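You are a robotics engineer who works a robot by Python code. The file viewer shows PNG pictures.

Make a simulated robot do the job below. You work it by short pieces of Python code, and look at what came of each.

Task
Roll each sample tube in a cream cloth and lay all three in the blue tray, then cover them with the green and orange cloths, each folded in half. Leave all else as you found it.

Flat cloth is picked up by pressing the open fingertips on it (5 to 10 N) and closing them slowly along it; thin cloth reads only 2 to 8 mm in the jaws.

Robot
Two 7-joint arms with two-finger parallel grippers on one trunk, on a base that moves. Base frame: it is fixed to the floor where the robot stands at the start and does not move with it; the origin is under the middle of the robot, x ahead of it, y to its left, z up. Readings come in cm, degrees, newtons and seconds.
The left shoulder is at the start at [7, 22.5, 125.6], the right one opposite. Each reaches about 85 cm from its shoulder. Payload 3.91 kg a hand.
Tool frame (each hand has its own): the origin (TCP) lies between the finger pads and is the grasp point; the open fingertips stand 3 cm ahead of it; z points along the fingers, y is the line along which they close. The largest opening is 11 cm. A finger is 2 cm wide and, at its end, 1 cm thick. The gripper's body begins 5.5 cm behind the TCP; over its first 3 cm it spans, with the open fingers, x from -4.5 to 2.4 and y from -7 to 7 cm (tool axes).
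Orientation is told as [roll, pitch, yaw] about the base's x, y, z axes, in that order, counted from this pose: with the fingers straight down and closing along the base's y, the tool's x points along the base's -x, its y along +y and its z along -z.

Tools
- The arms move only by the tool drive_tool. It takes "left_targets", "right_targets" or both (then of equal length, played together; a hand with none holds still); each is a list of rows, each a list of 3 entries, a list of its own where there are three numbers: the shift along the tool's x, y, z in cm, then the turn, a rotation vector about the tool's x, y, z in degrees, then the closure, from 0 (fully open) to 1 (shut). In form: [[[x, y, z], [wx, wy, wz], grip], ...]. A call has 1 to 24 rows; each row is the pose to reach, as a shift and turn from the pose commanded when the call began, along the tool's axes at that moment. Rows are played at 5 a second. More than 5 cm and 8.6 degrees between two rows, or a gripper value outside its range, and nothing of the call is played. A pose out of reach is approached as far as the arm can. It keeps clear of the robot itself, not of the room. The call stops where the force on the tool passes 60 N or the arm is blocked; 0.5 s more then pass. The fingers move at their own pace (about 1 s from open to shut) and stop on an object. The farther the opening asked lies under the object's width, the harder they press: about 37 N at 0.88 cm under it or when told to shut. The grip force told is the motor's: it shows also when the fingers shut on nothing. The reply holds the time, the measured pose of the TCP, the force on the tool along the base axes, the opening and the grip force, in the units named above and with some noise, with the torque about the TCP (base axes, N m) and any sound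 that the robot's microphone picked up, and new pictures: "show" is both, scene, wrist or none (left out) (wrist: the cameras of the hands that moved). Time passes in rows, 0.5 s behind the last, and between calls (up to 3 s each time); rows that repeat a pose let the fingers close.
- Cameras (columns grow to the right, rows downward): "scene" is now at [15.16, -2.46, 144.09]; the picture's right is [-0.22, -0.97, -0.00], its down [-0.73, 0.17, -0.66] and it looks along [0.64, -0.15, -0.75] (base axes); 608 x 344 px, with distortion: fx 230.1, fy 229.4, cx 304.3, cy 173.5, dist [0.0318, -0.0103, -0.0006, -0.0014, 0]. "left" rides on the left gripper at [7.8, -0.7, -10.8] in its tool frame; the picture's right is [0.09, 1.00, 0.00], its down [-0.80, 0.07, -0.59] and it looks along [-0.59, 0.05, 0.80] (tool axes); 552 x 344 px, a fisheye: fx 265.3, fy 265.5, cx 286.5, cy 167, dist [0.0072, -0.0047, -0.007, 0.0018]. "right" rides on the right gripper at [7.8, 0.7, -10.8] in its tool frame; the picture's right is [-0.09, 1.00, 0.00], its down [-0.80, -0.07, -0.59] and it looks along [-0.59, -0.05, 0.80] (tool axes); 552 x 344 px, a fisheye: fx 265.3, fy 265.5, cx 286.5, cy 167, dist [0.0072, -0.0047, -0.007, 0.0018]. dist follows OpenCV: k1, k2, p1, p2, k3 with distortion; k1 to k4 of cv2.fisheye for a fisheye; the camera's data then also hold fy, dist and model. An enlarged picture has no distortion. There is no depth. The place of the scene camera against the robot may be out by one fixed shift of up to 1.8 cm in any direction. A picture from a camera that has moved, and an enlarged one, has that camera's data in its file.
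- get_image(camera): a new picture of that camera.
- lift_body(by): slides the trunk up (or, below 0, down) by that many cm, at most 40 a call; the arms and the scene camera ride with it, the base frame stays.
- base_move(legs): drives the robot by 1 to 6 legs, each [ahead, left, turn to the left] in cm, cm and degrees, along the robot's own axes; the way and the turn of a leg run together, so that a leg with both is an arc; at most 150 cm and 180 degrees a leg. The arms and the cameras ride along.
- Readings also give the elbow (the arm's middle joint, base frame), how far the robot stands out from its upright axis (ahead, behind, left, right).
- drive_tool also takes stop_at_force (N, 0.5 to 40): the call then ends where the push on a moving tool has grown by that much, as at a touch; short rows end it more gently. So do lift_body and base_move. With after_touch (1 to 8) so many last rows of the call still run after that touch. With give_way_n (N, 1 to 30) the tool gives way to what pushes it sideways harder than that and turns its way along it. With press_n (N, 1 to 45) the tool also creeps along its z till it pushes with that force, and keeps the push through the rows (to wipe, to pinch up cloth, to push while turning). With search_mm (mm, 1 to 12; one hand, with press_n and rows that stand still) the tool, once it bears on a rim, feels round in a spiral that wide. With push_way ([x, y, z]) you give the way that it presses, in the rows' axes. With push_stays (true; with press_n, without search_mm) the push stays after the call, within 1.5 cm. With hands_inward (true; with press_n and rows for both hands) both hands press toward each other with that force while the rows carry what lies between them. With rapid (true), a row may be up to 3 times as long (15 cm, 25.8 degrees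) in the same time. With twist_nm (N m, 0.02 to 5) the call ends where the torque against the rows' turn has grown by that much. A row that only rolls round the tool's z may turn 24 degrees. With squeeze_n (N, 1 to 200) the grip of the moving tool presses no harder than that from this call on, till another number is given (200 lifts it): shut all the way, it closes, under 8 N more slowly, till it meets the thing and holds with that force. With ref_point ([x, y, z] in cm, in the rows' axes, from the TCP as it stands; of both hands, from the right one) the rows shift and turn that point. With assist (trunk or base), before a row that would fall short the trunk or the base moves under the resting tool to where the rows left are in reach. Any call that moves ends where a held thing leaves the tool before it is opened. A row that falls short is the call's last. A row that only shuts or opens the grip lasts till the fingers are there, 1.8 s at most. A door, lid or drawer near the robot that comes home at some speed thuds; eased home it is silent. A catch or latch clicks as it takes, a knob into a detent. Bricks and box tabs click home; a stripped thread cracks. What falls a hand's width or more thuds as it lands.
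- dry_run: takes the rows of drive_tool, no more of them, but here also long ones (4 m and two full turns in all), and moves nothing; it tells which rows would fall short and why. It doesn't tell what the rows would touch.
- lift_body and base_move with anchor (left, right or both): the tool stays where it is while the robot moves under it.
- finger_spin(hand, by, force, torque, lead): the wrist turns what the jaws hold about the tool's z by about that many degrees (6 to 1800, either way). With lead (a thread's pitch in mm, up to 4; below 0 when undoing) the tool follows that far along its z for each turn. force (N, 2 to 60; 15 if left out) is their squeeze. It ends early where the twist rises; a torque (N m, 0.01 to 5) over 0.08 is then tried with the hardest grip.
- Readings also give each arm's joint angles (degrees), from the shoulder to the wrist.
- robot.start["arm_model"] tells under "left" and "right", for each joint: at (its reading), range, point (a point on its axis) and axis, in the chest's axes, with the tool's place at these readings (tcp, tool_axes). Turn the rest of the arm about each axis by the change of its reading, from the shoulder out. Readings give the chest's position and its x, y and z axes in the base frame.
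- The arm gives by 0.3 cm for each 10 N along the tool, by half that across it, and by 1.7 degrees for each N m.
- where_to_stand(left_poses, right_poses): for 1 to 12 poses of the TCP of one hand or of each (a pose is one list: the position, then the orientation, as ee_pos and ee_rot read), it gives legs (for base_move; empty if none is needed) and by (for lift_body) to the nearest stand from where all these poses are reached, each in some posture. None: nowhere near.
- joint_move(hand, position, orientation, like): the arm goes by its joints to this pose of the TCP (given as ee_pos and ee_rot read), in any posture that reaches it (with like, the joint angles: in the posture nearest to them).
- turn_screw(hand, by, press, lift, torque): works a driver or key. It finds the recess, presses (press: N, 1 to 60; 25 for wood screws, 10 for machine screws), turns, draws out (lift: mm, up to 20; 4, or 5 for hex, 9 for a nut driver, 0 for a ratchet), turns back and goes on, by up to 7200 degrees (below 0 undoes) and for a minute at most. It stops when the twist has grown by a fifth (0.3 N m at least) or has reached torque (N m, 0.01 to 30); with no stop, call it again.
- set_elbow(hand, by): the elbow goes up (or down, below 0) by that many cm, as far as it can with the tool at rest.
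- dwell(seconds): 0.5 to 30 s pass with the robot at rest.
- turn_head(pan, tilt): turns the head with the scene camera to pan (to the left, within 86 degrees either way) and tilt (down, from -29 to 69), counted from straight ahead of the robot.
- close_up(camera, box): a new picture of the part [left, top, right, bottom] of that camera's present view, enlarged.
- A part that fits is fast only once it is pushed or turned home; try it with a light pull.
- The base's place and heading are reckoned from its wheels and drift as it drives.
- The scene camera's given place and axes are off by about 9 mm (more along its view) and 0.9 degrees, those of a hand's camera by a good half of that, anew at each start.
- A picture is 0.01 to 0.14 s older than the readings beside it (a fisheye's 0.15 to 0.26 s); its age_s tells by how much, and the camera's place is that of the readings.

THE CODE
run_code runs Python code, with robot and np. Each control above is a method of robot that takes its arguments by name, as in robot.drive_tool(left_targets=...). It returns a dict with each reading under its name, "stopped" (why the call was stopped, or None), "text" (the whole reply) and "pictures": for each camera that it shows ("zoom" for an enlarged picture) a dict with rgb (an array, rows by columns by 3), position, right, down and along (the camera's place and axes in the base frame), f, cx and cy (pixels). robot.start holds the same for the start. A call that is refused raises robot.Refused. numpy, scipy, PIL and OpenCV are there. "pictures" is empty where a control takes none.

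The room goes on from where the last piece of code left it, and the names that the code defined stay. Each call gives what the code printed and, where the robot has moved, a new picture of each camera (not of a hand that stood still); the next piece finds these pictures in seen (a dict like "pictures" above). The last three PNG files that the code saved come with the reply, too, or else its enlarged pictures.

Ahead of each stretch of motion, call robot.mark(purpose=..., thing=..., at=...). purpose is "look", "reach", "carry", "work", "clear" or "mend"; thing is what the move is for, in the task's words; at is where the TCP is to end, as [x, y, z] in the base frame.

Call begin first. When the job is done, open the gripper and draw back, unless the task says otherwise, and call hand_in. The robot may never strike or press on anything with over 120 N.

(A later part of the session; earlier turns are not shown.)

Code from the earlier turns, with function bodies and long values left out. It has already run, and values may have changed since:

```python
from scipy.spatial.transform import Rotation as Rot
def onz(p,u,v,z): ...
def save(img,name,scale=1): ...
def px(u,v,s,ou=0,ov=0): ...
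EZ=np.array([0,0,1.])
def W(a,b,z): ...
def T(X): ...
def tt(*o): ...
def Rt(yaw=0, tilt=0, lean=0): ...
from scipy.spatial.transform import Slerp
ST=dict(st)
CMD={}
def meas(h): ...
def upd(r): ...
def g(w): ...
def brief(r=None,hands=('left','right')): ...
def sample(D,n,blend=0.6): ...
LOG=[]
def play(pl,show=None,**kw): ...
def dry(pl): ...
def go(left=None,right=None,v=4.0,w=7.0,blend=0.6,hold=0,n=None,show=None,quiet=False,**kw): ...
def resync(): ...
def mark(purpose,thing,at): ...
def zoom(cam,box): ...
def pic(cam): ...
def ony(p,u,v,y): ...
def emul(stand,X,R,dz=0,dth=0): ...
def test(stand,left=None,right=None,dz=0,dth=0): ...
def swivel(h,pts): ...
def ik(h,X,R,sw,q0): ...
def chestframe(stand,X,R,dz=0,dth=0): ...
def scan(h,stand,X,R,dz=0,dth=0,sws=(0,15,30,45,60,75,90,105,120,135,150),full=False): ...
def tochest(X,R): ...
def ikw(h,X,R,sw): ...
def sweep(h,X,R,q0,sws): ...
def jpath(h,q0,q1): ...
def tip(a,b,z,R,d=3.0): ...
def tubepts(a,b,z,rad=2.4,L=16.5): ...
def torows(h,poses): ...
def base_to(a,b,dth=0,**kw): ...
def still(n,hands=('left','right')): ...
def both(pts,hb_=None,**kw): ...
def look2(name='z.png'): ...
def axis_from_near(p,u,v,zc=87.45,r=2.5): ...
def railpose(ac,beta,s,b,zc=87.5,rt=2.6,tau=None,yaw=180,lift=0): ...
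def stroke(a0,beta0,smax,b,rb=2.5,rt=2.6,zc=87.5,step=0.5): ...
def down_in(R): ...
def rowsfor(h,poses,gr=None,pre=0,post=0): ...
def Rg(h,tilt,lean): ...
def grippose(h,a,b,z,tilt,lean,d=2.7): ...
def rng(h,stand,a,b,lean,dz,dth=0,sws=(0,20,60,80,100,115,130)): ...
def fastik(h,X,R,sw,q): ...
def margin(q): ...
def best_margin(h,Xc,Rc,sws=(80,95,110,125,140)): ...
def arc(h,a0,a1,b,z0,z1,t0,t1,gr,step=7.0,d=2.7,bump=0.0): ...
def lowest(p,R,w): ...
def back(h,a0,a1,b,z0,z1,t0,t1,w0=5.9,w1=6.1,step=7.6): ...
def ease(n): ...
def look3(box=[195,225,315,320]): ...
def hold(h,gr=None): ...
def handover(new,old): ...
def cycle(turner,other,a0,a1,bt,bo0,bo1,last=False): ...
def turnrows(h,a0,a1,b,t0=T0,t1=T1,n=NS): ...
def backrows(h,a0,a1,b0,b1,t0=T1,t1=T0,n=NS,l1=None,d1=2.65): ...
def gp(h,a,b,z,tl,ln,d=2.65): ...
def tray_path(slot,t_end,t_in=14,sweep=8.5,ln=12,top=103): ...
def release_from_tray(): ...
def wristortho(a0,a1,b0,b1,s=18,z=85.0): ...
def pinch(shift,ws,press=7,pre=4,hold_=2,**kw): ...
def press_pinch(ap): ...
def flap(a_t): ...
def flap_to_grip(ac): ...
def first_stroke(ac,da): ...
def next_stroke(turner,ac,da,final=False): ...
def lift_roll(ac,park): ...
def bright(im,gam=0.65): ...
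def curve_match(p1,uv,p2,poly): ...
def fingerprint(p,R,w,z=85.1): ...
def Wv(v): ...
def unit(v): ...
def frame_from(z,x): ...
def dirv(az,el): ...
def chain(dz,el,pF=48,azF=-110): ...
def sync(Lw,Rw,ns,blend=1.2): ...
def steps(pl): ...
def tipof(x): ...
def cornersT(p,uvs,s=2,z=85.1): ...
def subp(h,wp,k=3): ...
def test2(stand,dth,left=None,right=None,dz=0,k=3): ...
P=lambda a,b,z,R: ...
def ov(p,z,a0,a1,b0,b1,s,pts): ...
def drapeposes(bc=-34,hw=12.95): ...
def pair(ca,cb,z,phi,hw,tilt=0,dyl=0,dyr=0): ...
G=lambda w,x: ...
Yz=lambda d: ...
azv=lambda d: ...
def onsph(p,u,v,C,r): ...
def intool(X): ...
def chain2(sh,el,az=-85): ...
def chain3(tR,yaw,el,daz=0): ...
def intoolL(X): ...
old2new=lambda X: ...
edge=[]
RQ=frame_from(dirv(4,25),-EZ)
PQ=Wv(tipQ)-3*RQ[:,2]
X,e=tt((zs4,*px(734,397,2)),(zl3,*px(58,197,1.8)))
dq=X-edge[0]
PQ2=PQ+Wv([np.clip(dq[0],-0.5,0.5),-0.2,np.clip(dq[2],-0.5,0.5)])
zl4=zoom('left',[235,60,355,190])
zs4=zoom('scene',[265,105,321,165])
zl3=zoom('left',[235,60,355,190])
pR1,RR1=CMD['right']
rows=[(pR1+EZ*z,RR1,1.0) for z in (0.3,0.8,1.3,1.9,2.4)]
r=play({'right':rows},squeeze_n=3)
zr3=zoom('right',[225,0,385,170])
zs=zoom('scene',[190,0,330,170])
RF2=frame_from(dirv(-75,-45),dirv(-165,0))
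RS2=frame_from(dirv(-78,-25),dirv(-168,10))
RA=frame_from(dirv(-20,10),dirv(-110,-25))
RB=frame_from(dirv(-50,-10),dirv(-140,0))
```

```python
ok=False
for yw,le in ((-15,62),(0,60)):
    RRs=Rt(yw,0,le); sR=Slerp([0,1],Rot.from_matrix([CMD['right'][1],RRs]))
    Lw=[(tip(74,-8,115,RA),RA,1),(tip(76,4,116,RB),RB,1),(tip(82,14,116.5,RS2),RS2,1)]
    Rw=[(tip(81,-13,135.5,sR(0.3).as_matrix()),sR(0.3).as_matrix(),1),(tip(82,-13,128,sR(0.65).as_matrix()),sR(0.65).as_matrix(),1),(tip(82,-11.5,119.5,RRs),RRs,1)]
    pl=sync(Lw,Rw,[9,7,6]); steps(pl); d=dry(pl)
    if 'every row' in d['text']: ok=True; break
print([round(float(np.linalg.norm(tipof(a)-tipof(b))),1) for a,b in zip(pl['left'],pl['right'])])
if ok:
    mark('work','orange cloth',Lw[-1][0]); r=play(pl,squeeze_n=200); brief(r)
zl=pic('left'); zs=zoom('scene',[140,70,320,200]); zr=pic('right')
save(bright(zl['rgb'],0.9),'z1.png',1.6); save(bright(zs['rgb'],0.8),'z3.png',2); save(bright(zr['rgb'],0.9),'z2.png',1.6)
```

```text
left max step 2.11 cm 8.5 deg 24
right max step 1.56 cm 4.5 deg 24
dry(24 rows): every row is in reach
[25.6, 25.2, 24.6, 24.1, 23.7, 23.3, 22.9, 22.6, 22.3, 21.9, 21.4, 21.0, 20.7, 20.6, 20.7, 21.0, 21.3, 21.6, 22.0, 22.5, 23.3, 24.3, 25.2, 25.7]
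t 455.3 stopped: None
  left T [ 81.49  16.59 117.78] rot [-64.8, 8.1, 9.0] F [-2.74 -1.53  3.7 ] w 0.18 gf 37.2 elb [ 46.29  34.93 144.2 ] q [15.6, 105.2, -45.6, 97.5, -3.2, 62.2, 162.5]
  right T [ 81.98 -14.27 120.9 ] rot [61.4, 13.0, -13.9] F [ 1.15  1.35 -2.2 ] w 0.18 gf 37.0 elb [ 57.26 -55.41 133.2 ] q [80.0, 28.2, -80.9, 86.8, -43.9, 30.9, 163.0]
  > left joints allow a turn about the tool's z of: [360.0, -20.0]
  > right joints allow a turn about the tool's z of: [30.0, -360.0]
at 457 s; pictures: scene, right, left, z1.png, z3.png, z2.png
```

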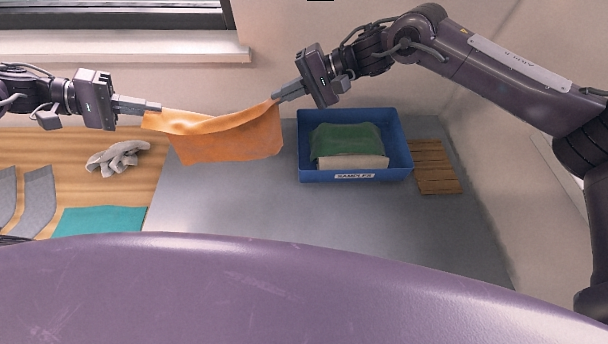

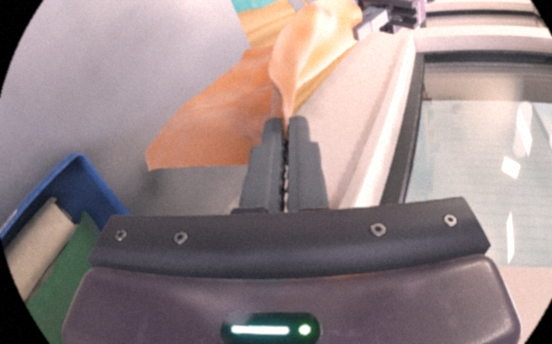

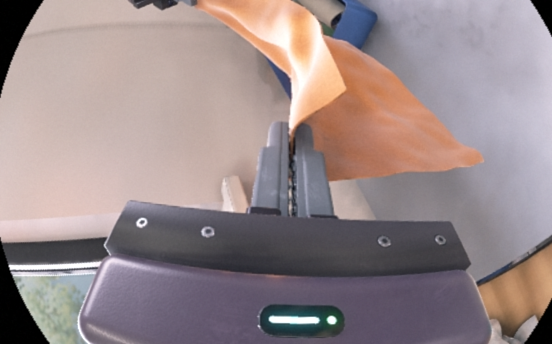

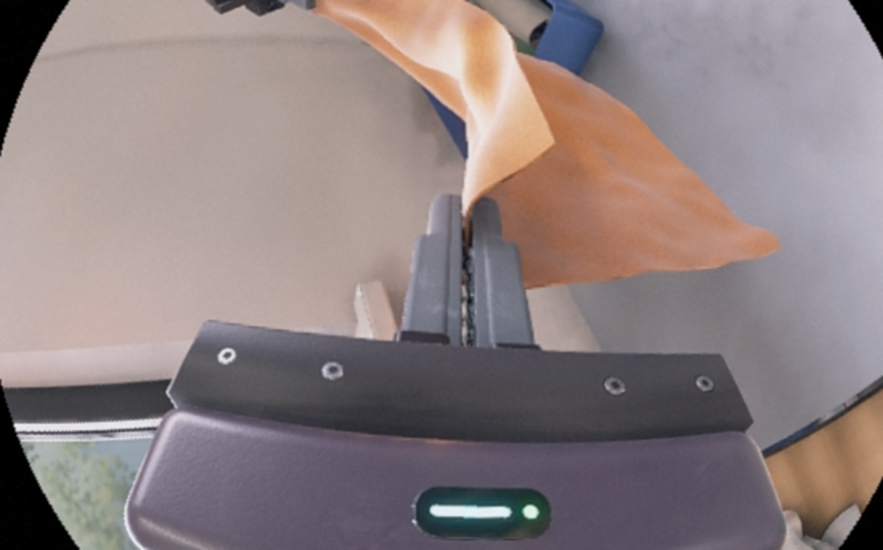

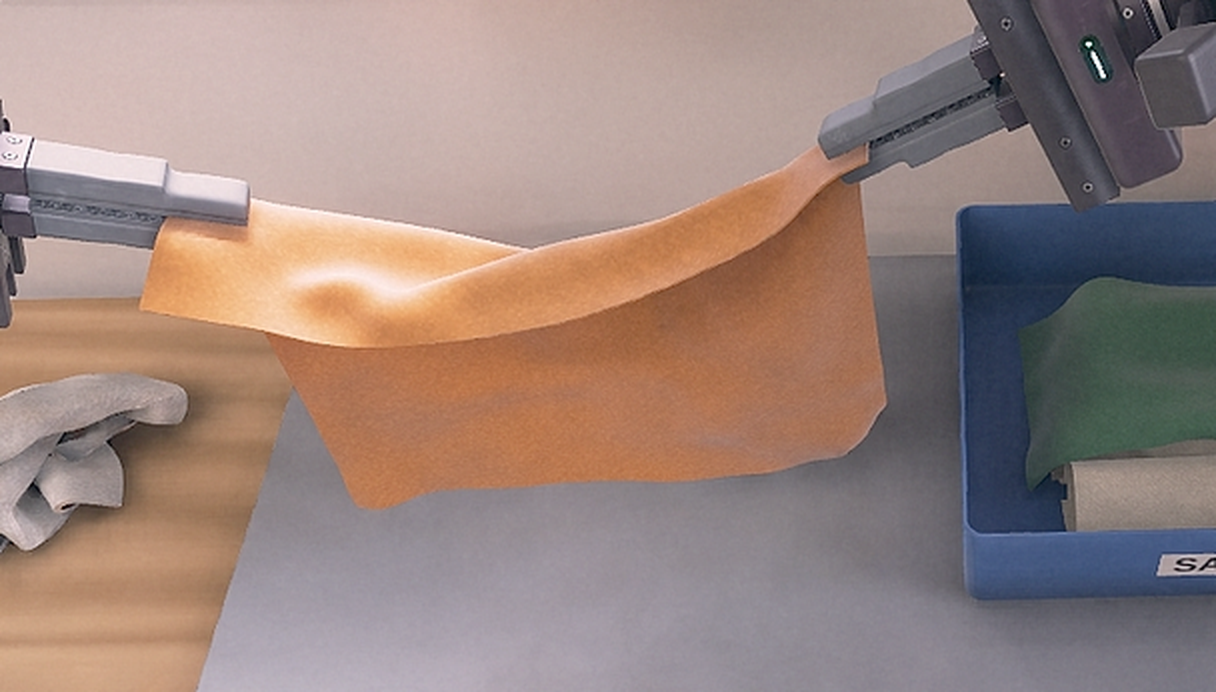

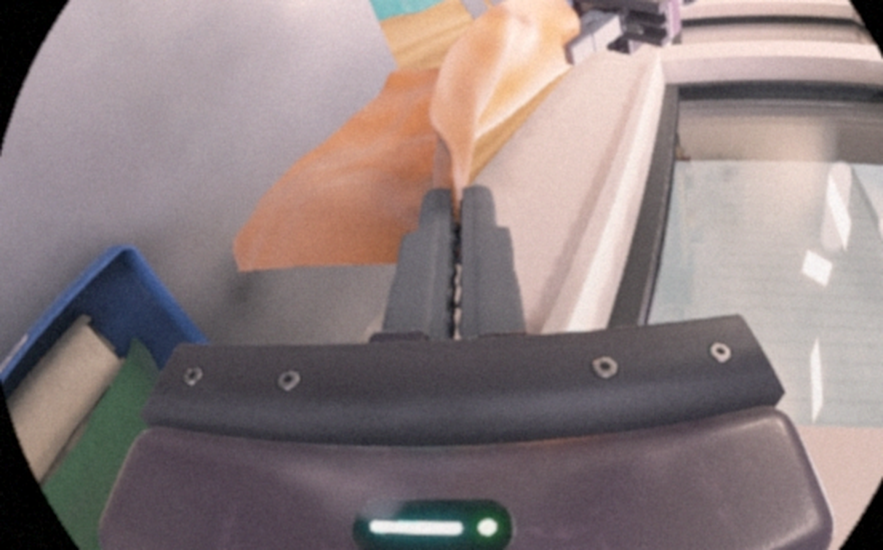

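```python
O3_,e=tt((zs,*px(140,309,2)),(zl,*px(554,141,1.6))); print('O3',O3_,e)
O4_,e=tt((zs,*px(375,509,2)),(zl,*px(781,245,1.6))); print('O4',O4_,e)
print('br1',tt((zs,*px(886,404,2)),(zr,*px(240,271,1.6))),'br2',tt((zs,*px(850,455,2)),(zr,*px(233,242,1.6))))
print('O2',T(onz(zs,*px(868,165,2),119.8)))
for yw,le,az in ((0,45,-75),(5,45,-70)):
    RRe=Rt(yw,0,le); RF2=frame_from(dirv(az,-45),dirv(az-90,0))
    RRm=Rt(-10,0,57); RSm=frame_from(dirv(az-2,-32),dirv(az-92,6))
    Lw=[(tip(83,14.6,107.5,RSm),RSm,1),(tip(73,14.7,96.5,RF2),RF2,1),(tip(61,14.8,86.8,RF2),RF2,1)]
    Rw=[(tip(82,-11.7,110.5,RRm),RRm,1),(tip(70.5,-11.8,97.5,RRe),RRe,1),(tip(58,-11.8,86.5,RRe),RRe,1)]
    pl=sync(Lw,Rw,[5,8,9]); steps(pl); d=dry(pl)
```

```text
O3 [ 76.6   16.42 116.92] [0.07, 0.07]
O4 [80.6  17.65 94.39] [0.29, 0.29]
br1 (array([ 85.83, -11.75,  97.27]), [0.41, 0.41]) br2 (array([84.89, -9.34, 93.39]), [0.37, 0.37])
O2 [ 80.82 -12.92 119.8 ]
left max step 1.79 cm 1.7 deg 24
right max step 2.10 cm 1.9 deg 24
dry(24 rows): every row is in reach
left max step 1.79 cm 1.7 deg 24
right max step 2.10 cm 2.4 deg 24
dry(24 rows): every row is in reach
at 457 s; pictures: scene
```

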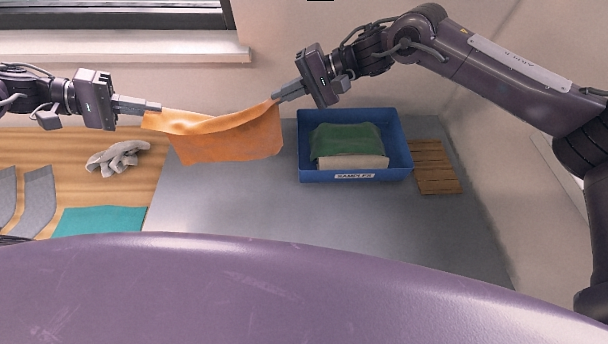

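```python
RRe=Rt(0,0,45); RF2=frame_from(dirv(-75,-45),dirv(-165,0)); RRm=Rt(-10,0,57); RSm=frame_from(dirv(-77,-32),dirv(-167,6))
Lw=[(tip(82,15.0,109.5,RSm),RSm,1),(tip(79,15.0,105.5,RSm),RSm,1),(tip(70.5,15.0,96,RF2),RF2,1),(tip(59.5,15.1,89.3,RF2),RF2,1),(tip(58.8,15.1,86.8,RF2),RF2,1)]
Rw=[(tip(82,-11.4,112.5,RRm),RRm,1),(tip(78.5,-11.4,108.5,RRm),RRm,1),(tip(68.5,-11.4,97,RRe),RRe,1),(tip(56.3,-11.4,89.3,RRe),RRe,1),(tip(55.6,-11.4,86.7,RRe),RRe,1)]
pl=sync(Lw,Rw,[4,3,8,7,2],blend=0.9); steps(pl); d=dry(pl)
if 'every row' in d['text']:
    mark('work','orange cloth',Lw[-1][0]); r=play(pl); brief(r)
zl=pic('left'); zs=zoom('scene',[150,140,320,245]); zr=pic('right')
save(bright(zl['rgb'],0.9),'z1.png',1.6); save(bright(zs['rgb'],0.8),'z3.png',2); save(bright(zr['rgb'],0.9),'z2.png',1.6)
```

```text
left max step 1.82 cm 1.9 deg 26
right max step 2.04 cm 1.9 deg 26
dry(26 rows): every row is in reach
t 464.4 stopped: None
  left T [58.28 17.05 88.96] rot [-45.1, 0.1, 8.3] F [-0.75 -1.3   0.6 ] w 0.18 gf 37.2 elb [ 47.43  35.47 137.3 ] q [-11.2, 93.2, -68.4, 102.7, 12.5, 29.8, 123.0]
  right T [ 55.64 -13.51  88.78] rot [45.1, -0.1, -6.9] F [ 0.87  0.31 -0.7 ] w 0.18 gf 37.2 elb [ 49.6  -56.93 121.  ] q [51.5, 34.3, -110.7, 105.3, -18.8, -8.0, 127.1]
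  > left joints allow a turn about the tool's z of: [290.0, -50.0]
  > right joints allow a turn about the tool's z of: [100.0, -320.0]
at 464 s; pictures: scene, right, left, z1.png, z3.png, z2.png
```

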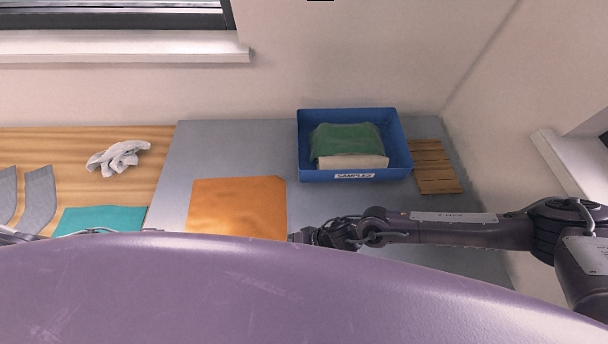

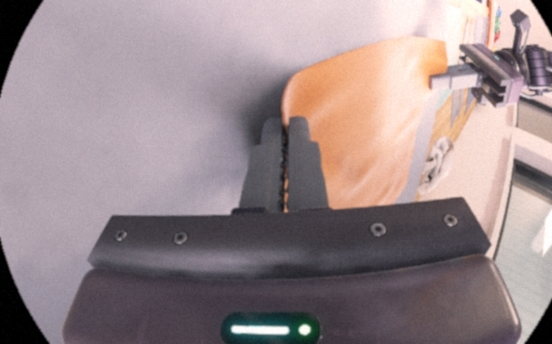

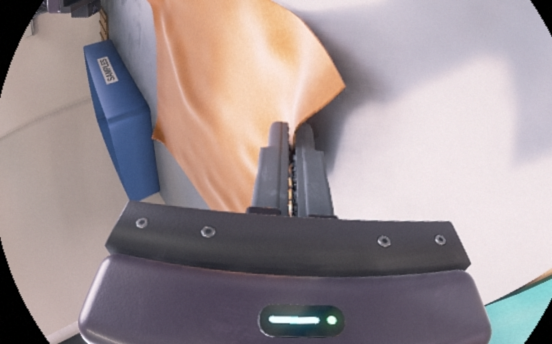

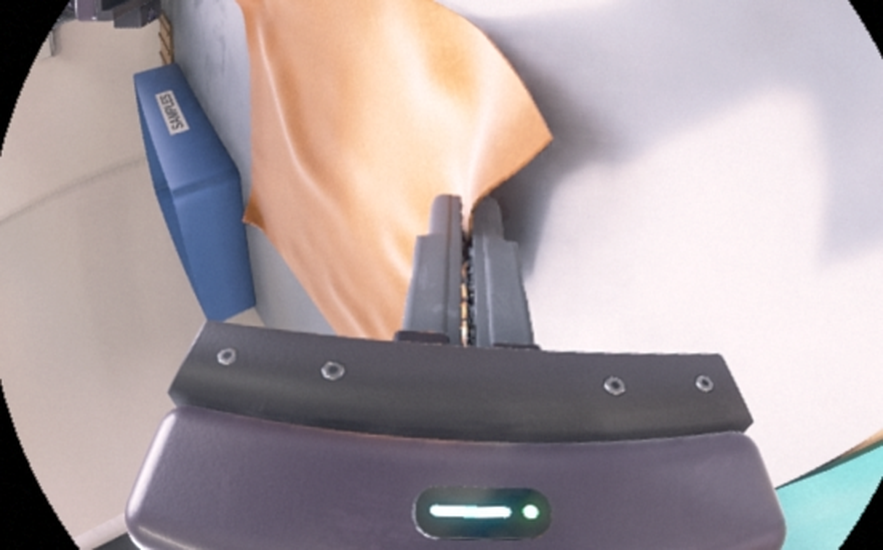

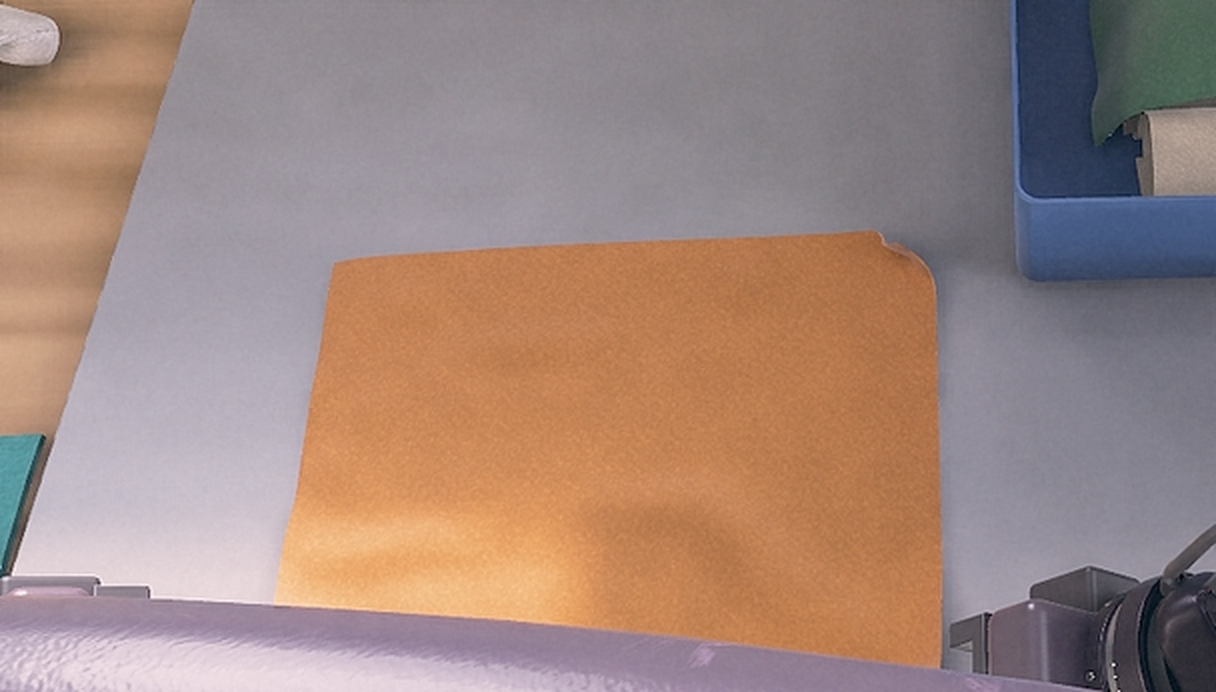

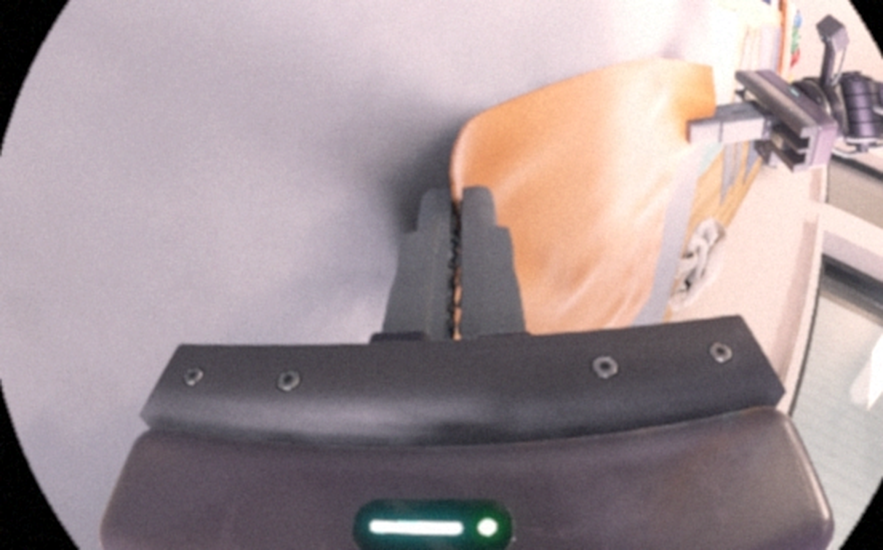

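```python
for nm,u,v in (('far left',333,263),('far edge r',870,232),('right edge',936,300),('right edge2',941,640),('left edge',280,590)): print(nm,T(onz(zs,*px(u,v,2),85.1)))
pL,RLc=CMD['left']; pRr,RRc=CMD['right']
RLv_=Rt(-90,0,0); RRv_=Rt(90,0,0)
mark('clear','orange cloth',tip(68,15.5,91,RLv_))
r=play({'left':[(pL,RLc,g(1.6))],'right':[(pRr,RRc,g(1.6))]})
RLm=Slerp([0,1],Rot.from_matrix([RLc,RLv_]))(0.5).as_matrix(); RRm=Slerp([0,1],Rot.from_matrix([RRc,RRv_]))(0.5).as_matrix()
Lw=[(pL+Wv([0,4.2,0.6]),RLc,g(1.6)),(tip(62,19.5,92.5,RLm),RLm,g(3)),(tip(67.5,15.5,91.5,RLv_),RLv_,g(4))]
Rw=[(pRr+Wv([0,-3.6,0.6]),RRc,g(1.6)),(tip(61,-15,92.5,RRm),RRm,g(3)),(tip(68,-11.3,91.5,RRv_),RRv_,g(4))]
pl=sync(Lw,Rw,[3,8,8],blend=0.8); steps(pl); d=dry(pl)
if 'every row' in d['text']:
    r=play(pl); brief(r)
zl=pic('left'); zs=zoom('scene',[150,140,320,245]); zr=pic('right')
fp=fingerprint(*CMD['left'],4)+fingerprint(*CMD['right'],4)
save(ov(zl,85.1,48,88,4,24,20,fp),'o1.png'); save(ov(zr,85.1,48,88,-20,0,20,fp),'o2.png'); save(ov(zs,85.1,48,88,-20,24,20,fp),'o3.png')
```

```text
far left [80.89 19.32 85.1 ]
far edge r [81.94 -8.65 85.1 ]
right edge [ 77.8  -12.17  85.1 ]
right edge2 [ 60.27 -12.48  85.1 ]
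left edge [63.58 18.32 85.1 ]
left max step 1.33 cm 6.9 deg 21
right max step 1.15 cm 6.1 deg 21
dry(21 rows): every row is in reach
t 470.1 stopped: None
  left T [67.57 15.38 94.54] rot [0.0, 0.2, -96.7] F [-1.95  1.18 -0.1 ] w 3.89 gf 0.0 elb [ 57.58  30.63 143.3 ] q [-54.8, 114.6, 7.2, 119.5, -39.1, -9.4, 49.9]
  right T [ 68.04 -11.33  94.48] rot [-0.2, 0.1, 83.2] F [ 0.16  0.32 -1.1 ] w 3.89 gf 0.0 elb [ 62.87 -35.71 135.7 ] q [88.3, -12.2, -121.3, 83.0, -59.0, 1.5, 85.5]
  > left joints allow a turn about the tool's z of: [230.0, -130.0]
  > right joints allow a turn about the tool's z of: [100.0, -70.0]
at 470 s; pictures: scene, right, left, o1.png, o2.png, o3.png
```

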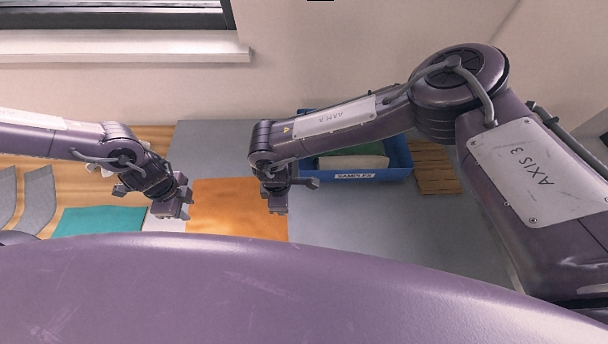

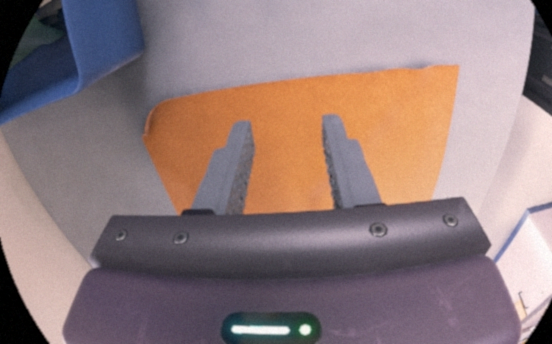

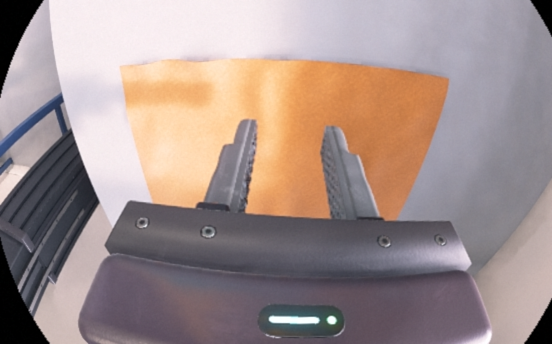

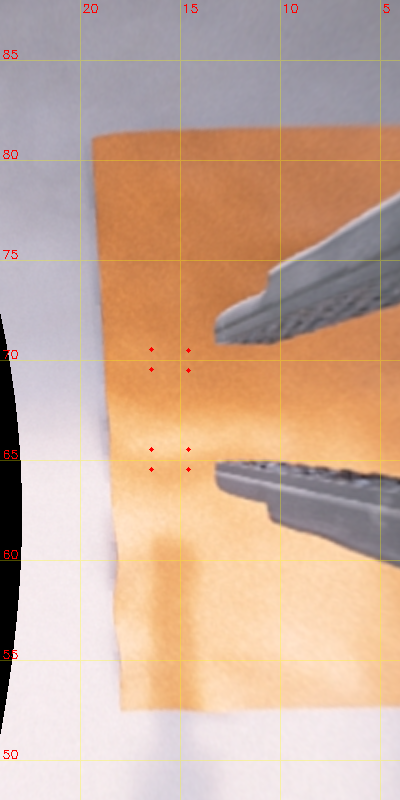

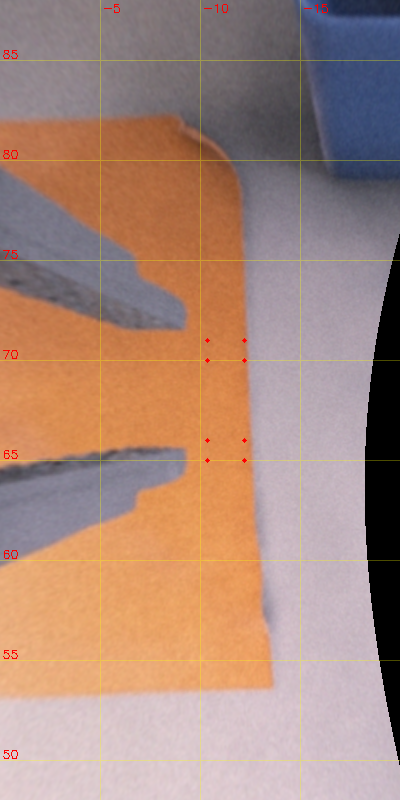

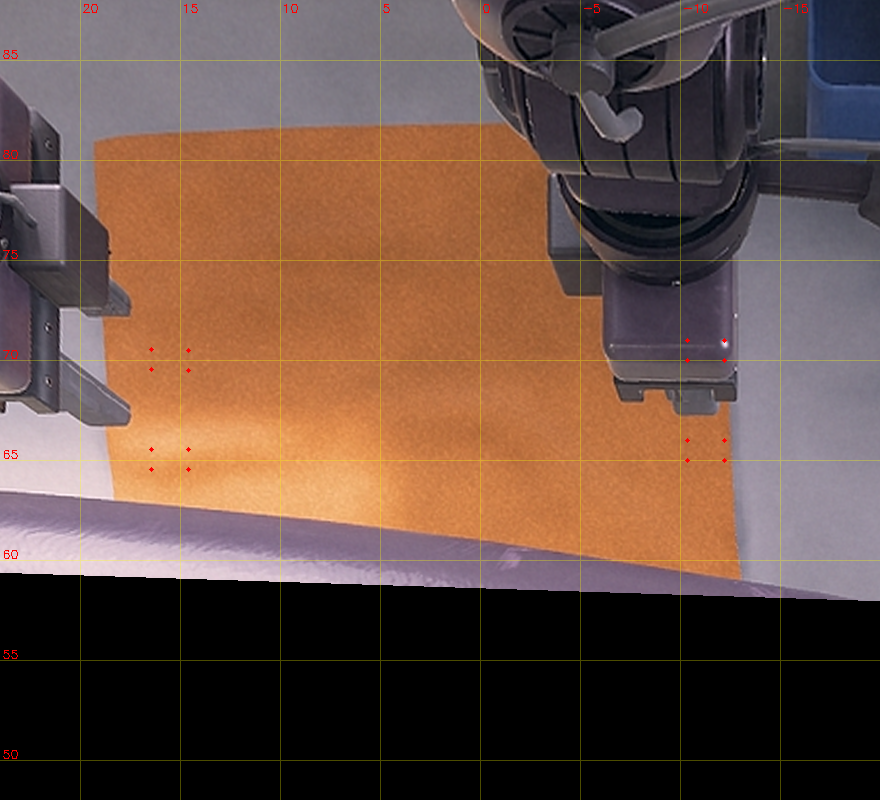

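```python
zr3=zoom('right',[125,85,185,150]); save(bright(zr3['rgb'],0.8),'z2.png',1.6)
print(T(zr3['position']))
```

```text
[ 67.5  -18.51 104.73]
at 470 s; pictures: z2.png
```

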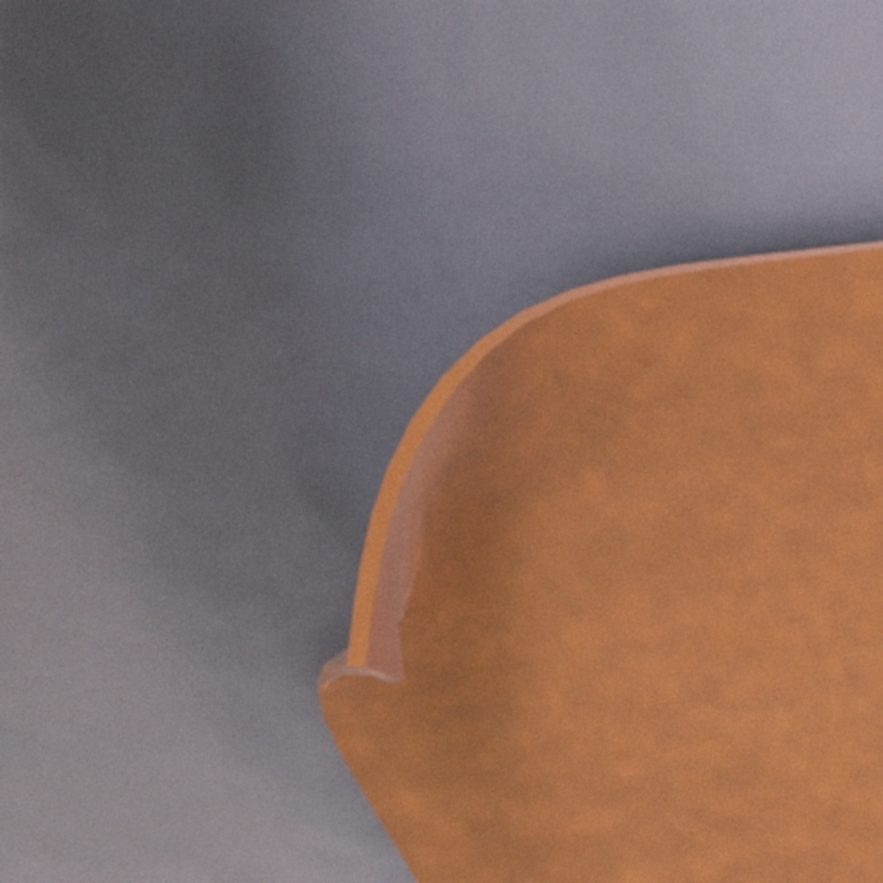

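```python
RLp=Rt(-92.4,0,0); RRp=Rt(87.6,0,0); RRw=Rt(90,6,4)
pLp=W(66.8,16.8,88.25); pRp=W(68.0,-10.5,88.3)
Rw=[(tip(76.5,-7.5,88.5,RRw),RRw,g(0.8)),(tip(77.8,-7.3,85.9,RRw),RRw,1),(tip(81.0,-10.6,85.65,RRw),RRw,1)]
Lw=[(pLp+EZ*0.5,RLp,g(4)),(pLp,RLp,g(4)),(pLp,RLp,g(4))]
pl=sync(Lw,Rw,[5,2,4],blend=0.5); steps(pl); d=dry(pl)
if 'every row' in d['text']:
    mark('work','orange cloth',Rw[-1][0]); r=play(pl); brief(r)
    r=play({'right':[(tip(81.0,-10.6,85.0,RRw),RRw,1)]*3}); brief(r,['right'])
    mark('reach','orange cloth',pRp)
    pl=sync(None,[(tip(80.8,-10.6,88.5,RRw),RRw,1),(pRp+EZ*3.5,RRp,g(4))],[2,6],blend=0.6); steps(pl); r=play(pl); brief(r)
zr=pic('right'); zl=pic('left'); zr3=zoom('right',[100,85,185,170]); save(bright(zr3['rgb'],0.8),'z2.png',1.4)
fp=fingerprint(pLp,RLp,4)+fingerprint(pRp,RRp,4)
save(np.hstack([ov(zl,85.1,48,88,4,24,20,fp),ov(zr,85.1,48,88,-20,0,20,fp)]),'o2.png')
```

```text
left max step 1.17 cm 0.5 deg 13
right max step 1.85 cm 1.4 deg 13
dry(13 rows): left hand would fall short: row 6, 7, 8, 9, 10, 11, 12, 13 (row 6: joint 1 at its end (1 is at the shoulder); short by 0.9 cm and 0.0 degrees; another posture of the arm reaches the last pose; with assist the robot looks for a place from which the rows are in reach)
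at 470 s; pictures: scene, z2.png, o2.png
```

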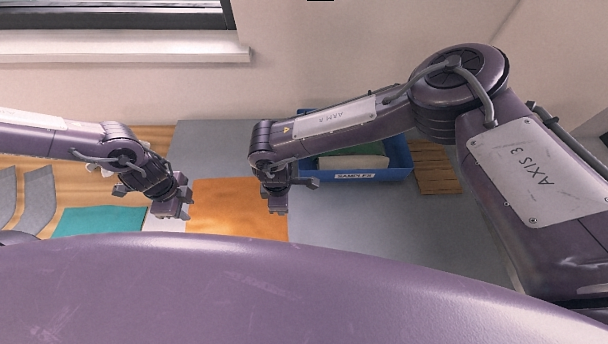

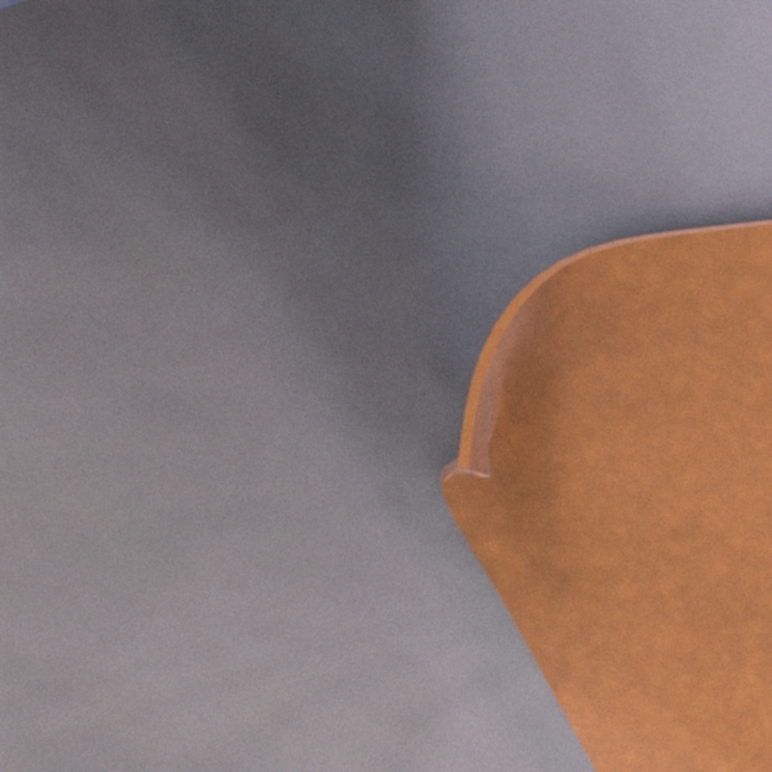

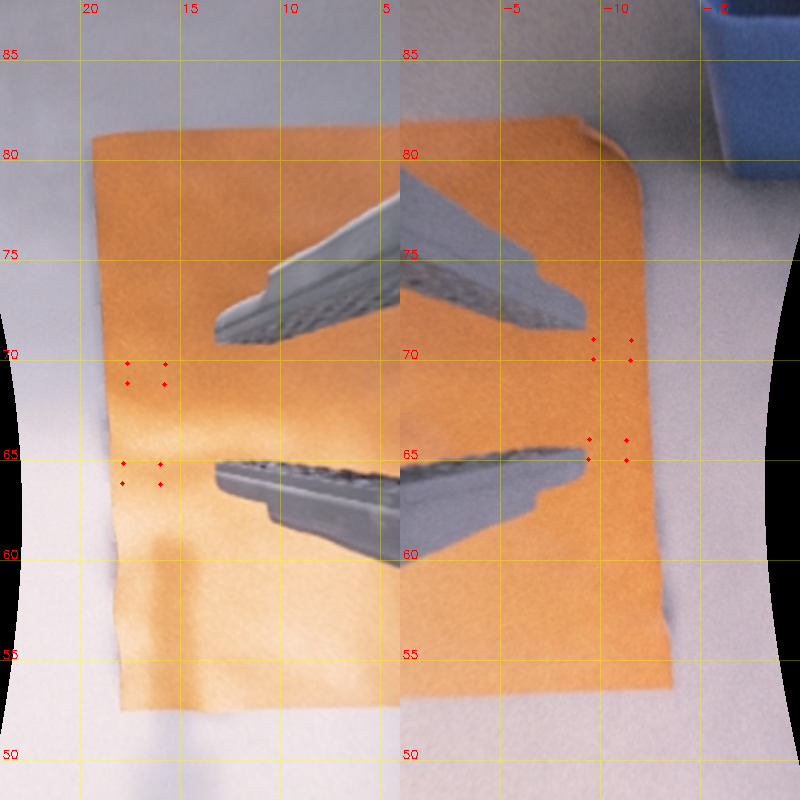

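```python
from scipy.optimize import least_squares
print({k:ST[k] for k in ST if 'chest' in k})
AM=robot.start['arm_model']['left']
def fkchest(q,AM=AM):
    R=np.eye(3); t=np.zeros(3); pts=[]
    for i in range(7):
        ax=np.array(AM['axis'][i]); p0=np.array(AM['point'][i]); pts.append(R@p0+t)
        Ri=Rot.from_rotvec(unit(ax)*np.radians(q[i]-AM['at'][i])).as_matrix()
        t=t+R@(p0-Ri@p0); R=R@Ri
    return R@np.array(AM['tcp'])+t, R@np.array(AM['tool_axes']).T, pts
ck=[k for k in ST if 'chest' in k]; print(ck)
print([l for l in LOG[-1].split('\n') if l.startswith('chest')])
```

```text
{'chest position': [28.84, -18.12, 137.6], 'chest axes': [[0.9542, -0.2993, -0.0034], [0.2993, 0.9542, -0.0024], [0.004, 0.0012, 1.0]]}
['chest position', 'chest axes']
['chest position: [28.84, -18.12, 137.6]', 'chest axes: [[0.9542, -0.2993, -0.0034], [0.2993, 0.9542, -0.0024], [0.004, 0.0012, 1.0]]']
at 470 s; pictures: none, as the robot has not moved
```

```python
def fk(q,AM=AM):
    C=np.array(ST['chest axes']).T; c=np.array(ST['chest position'])
    p,R,pts=fkchest(q,AM); return c+C@p, C@R, [c+C@x for x in pts]
q0=np.array(ST['left_joint angles']); p,R,pts=fk(q0); print(T(p),T(meas('left')[0]),np.degrees(Rot.from_matrix(R.T@meas('left')[1]).magnitude()),T(pts[3]))
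lo,hi=np.array(AM['range']).T
def ik(p,R,qlike,wq=0.003):
    f=lambda q: np.concatenate([fk(q)[0]-p,Rot.from_matrix(R.T@fk(q)[1]).as_rotvec()*30,wq*(q-qlike)])
    s_=least_squares(f,np.clip(qlike,lo+3,hi-3),bounds=(lo+2,hi-2)); return s_.x,np.linalg.norm(s_.fun[:6])
RLp=Rt(-87.6,0,0); RRp=Rt(92.4,0,0)
for zz in (94.5,97):
  for like in ([80,80,-125,105,-60,10,30],[90,85,-110,105,-65,15,15],[60,80,-125,105,-40,10,30]):
    q1,e=ik(W(66.8,16.8,zz),RLp,np.array(like,float))
    path=[fk(q0+(q1-q0)*f) for f in np.linspace(0,1,11)]
    tips=np.array([T(x[0]+3*x[1][:,2]) for x in path])
    print(zz,np.round(q1),round(e,2),'elbow',T(path[-1][2][3]),'tip min z %.1f'%tips[:,2].min(),'max dev %.1f'%np.linalg.norm(tips-tips[0],axis=1).max())
print(tips)
```

```text
[67.32 15.57 94.63] [67.57 15.38 94.54] 0.29124494873598583 [ 57.73  31.14 143.15]
94.5 [  85.   86. -121.  118.  -57.  -16.   40.] 0.0 elbow [ 50.65  35.1  136.02] tip min z 91.0 max dev 10.0
94.5 [  82.   86. -118.  118.  -58.  -17.   40.] 0.0 elbow [ 50.57  35.12 135.91] tip min z 91.1 max dev 10.0
94.5 [  76.   86. -112.  118.  -58.  -17.   40.] 0.0 elbow [ 50.44  35.16 135.73] tip min z 91.2 max dev 9.9
97 [  87.   88. -118.  121.  -63.  -15.   41.] 0.0 elbow [ 49.36  35.51 136.34] tip min z 91.6 max dev 10.3
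97 [  84.   89. -115.  121.  -63.  -16.   41.] 0.0 elbow [ 49.33  35.51 136.3 ] tip min z 91.6 max dev 10.2
97 [  78.   89. -108.  121.  -63.  -16.   41.] 0.0 elbow [ 49.28  35.52 136.22] tip min z 91.6 max dev 10.0
[[67.33 15.57 91.63]
 [67.89 19.78 93.19]
 [67.68 22.76 94.28]
 [67.03 24.48 94.8 ]
 [66.27 24.98 94.8 ]
 [65.63 24.44 94.46]
 [65.27 23.12 93.99]
 [65.24 21.35 93.6 ]
 [65.51 19.49 93.42]
 [66.04 17.88 93.55]
 [66.8  16.8  94.  ]]
at 470 s; pictures: none, as the robot has not moved
```

```python
def toeul(R): return Rot.from_matrix(R@np.diag([-1,1,-1.])).as_euler('xyz',degrees=True)
print(toeul(meas('left')[1]),ST['left_ee_rot'])
pLp=W(66.8,16.8,88.25); pRp=W(68.0,-10.5,88.3)
q1,e=ik(W(66.8,16.8,94),RLp,np.array([85,84,-121,116,-57,-16,40.]))
if np.allclose(toeul(meas('left')[1]),ST['left_ee_rot'],atol=0.2):
    mark('reach','orange cloth',pLp)
    r=robot.joint_move(hand='left',position=[float(x) for x in W(66.8,16.8,94)],orientation=[float(x) for x in toeul(RLp)],like=[float(x) for x in q1]); upd(r); CMD['left']=meas('left'); brief(r)
    RRw=Rt(90,6,4)
    Rw=[(tip(76.5,-7.5,88.5,RRw),RRw,g(0.8)),(tip(77.8,-7.3,85.9,RRw),RRw,1),(tip(81.0,-10.6,85.65,RRw),RRw,1)]
    Lw=[(pLp+EZ*0.5,RLp,g(4)),(pLp,RLp,g(4)),(pLp,RLp,g(4))]
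    pl=sync(Lw,Rw,[5,2,4],blend=0.5); steps(pl); d=dry(pl)
```

```text
[  0.    0.2 -96.7] [0.0, 0.2, -96.7]
t 475.2 stopped: None
  left T [66.83 16.82 93.98] rot [0.1, -0.2, -94.2] F [-2.19 -1.07  0.3 ] w 3.89 gf 0.0 elb [ 50.15  34.68 136.  ] q [76.4, 86.4, -113.5, 117.2, -56.1, -17.0, 39.0]
  right T [ 68.07 -11.29  94.48] rot [0.0, 0.0, 83.2] F [-0.15  0.39 -0.1 ] w 3.89 gf 0.0 elb [ 62.86 -35.61 135.7 ] q [88.2, -12.2, -121.4, 82.6, -58.9, 1.8, 85.3]
left max step 1.03 cm 0.1 deg 13
right max step 1.85 cm 1.4 deg 13
dry(13 rows): every row is in reach
at 475 s; pictures: scene, left
```

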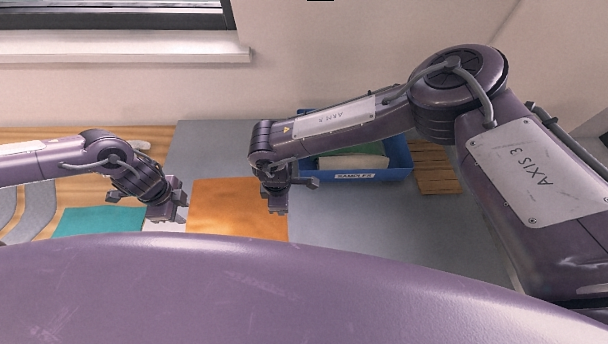

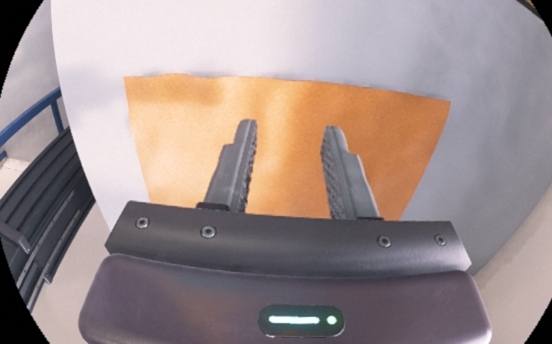

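```python
pLp=W(66.8,16.8,88.1)
Lw=[(pLp+EZ*0.4,RLp,g(4)),(pLp,RLp,g(4)),(pLp,RLp,g(4))]
pl=sync(Lw,Rw,[5,2,4],blend=0.5)
pl['right']+=[(tip(81.0,-10.6,85.05,RRw),RRw,1)]*3; pl['left']+=[pl['left'][-1]]*3
mark('work','orange cloth',Rw[-1][0]); r=play(pl); brief(r)
zs=zoom('scene',[250,155,310,200]); zr2=zoom('right',[220,60,350,190])
mark('reach','orange cloth',pRp)
pl=sync(None,[(tip(80.8,-10.6,88.8,RRw),RRw,1),(pRp+EZ*3.0,RRp,g(4))],[2,6],blend=0.6); steps(pl); r=play(pl); brief(r)
zr=pic('right'); zl=pic('left'); zr3=zoom('right',[90,85,185,180]); save(np.hstack([bright(zr2['rgb'],0.8),bright(zr3['rgb'],0.8)]),'z2.png',1.1)
fp=fingerprint(pLp,RLp,4)+fingerprint(pRp,RRp,4)
save(np.hstack([ov(zl,85.1,48,88,4,24,20,fp),ov(zr,85.1,48,88,-20,0,20,fp)]),'o2.png')
```

```text
t 478.5 stopped: None
  left T [66.79 16.83 88.19] rot [0.0, 0.1, -94.5] F [-0.21  0.08  2.5 ] w 3.89 gf 0.1 elb [ 53.64  33.28 134.5 ] q [73.9, 78.5, -121.9, 109.2, -44.7, -17.4, 37.4]
  right T [ 80.79 -10.77  88.11] rot [-5.8, -3.9, 83.5] F [ 0.65 -1.23  5.7 ] w 0.0 gf 26.2 elb [ 60.38 -31.67 127.  ] q [69.4, -18.9, -114.4, 39.1, -57.2, -1.8, 51.5]
  > left joints allow a turn about the tool's z of: [210.0, -130.0]
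  > right joints allow a turn about the tool's z of: [170.0, -20.0]
right max step 2.03 cm 1.2 deg 10
t 481.2 stopped: None
  left T [66.8  16.83 88.19] rot [0.0, 0.1, -94.5] F [-0.53  0.24  2.3 ] w 3.89 gf 0.2 elb [ 53.64  33.28 134.5 ] q [74.0, 78.4, -121.9, 109.2, -44.8, -17.4, 37.4]
  right T [ 68.   -10.52  91.31] rot [-0.1, -0.2, 85.6] F [ 0.42 -0.96 -0.2 ] w 4.11 gf 0.0 elb [ 61.31 -37.   127.6 ] q [71.2, -8.7, -108.1, 73.5, -69.9, -13.8, 69.7]
  > right joints allow a turn about the tool's z of: [110.0, -130.0]
at 481 s; pictures: scene, right, left, z2.png, o2.png
```

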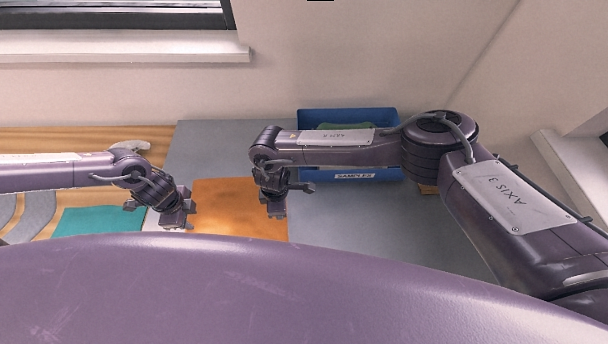

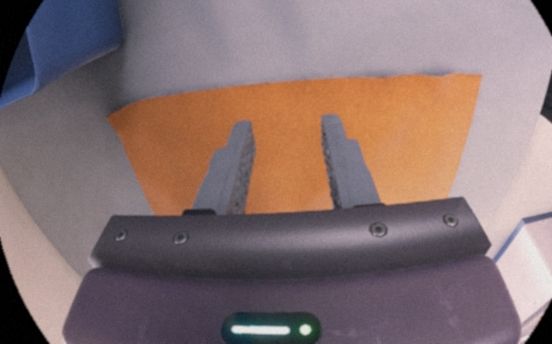

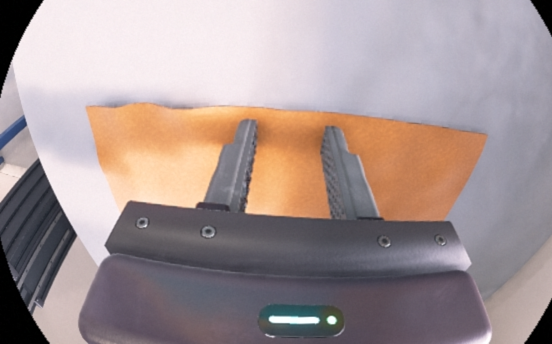

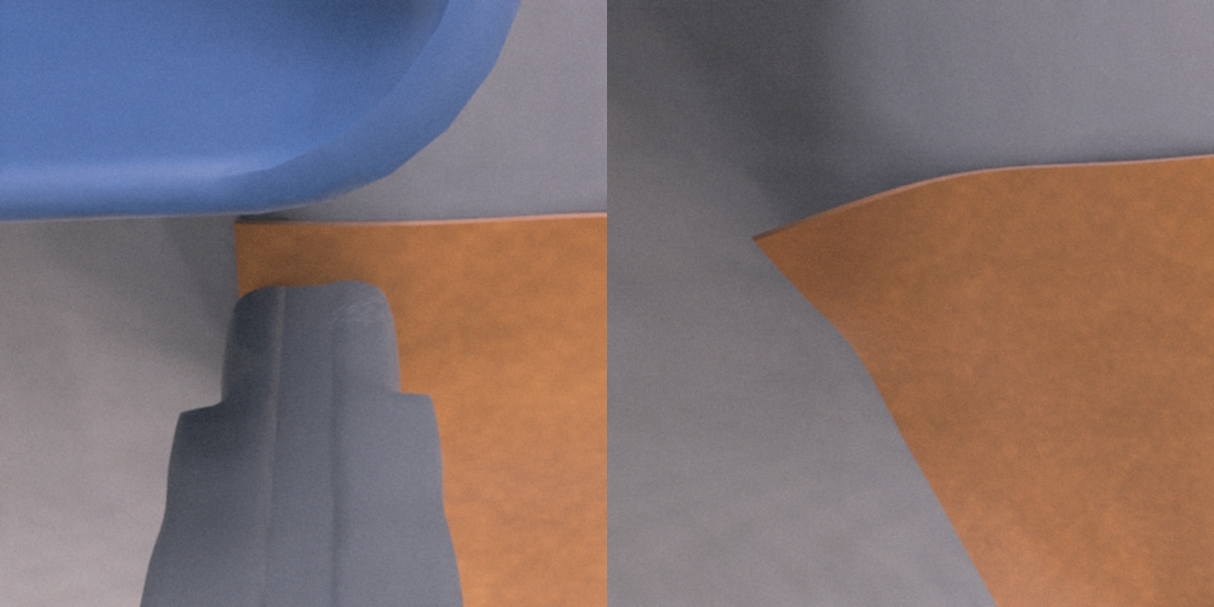

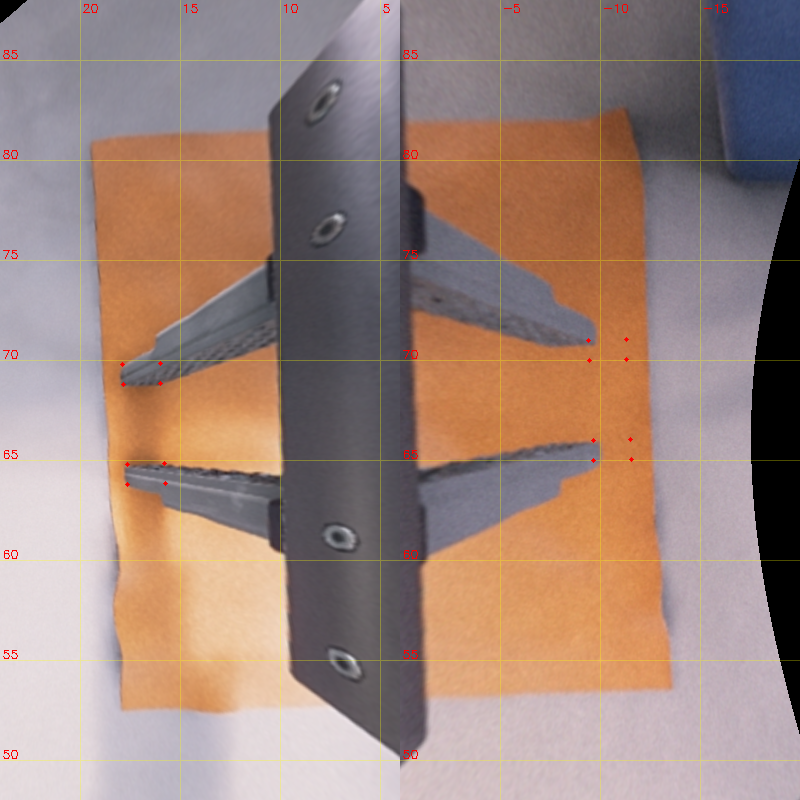

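```python
pRp=W(67.88,-10.55,88.3)
go(right=[(pRp,RRp,g(4))],v=1.5,quiet=True)
r=pinch({'left':[0,0,0],'right':[0,0,0]},[3.2,2.4,1.6,0.8,0],press=7,pre=3,hold_=3)
zl=pic('left'); zr=pic('right')
save(np.hstack([ov(zl,85.1,48,88,4,24,20,[]),ov(zr,85.1,48,88,-20,0,20,[])]),'o2.png')
```

```text
t 485.8 stopped: None
  left T [66.79 16.78 88.16] rot [0.0, 0.1, -94.5] F [-1.16 -0.44  7.7 ] w 0.22 gf 31.3 elb [ 53.75  33.2  134.5 ] q [73.6, 78.2, -121.7, 108.7, -44.5, -17.2, 37.4]
  right T [ 67.9  -10.46  88.  ] rot [-0.2, 0.1, 85.6] F [-1.46 -1.28  6.8 ] w 0.22 gf 20.8 elb [ 60.66 -35.77 126.3 ] q [68.4, -11.0, -112.1, 67.7, -65.6, -13.4, 67.0]
  > left joints allow a turn about the tool's z of: [210.0, -130.0]
  > right joints allow a turn about the tool's z of: [140.0, -100.0]
at 486 s; pictures: scene, right, left, o2.png
```

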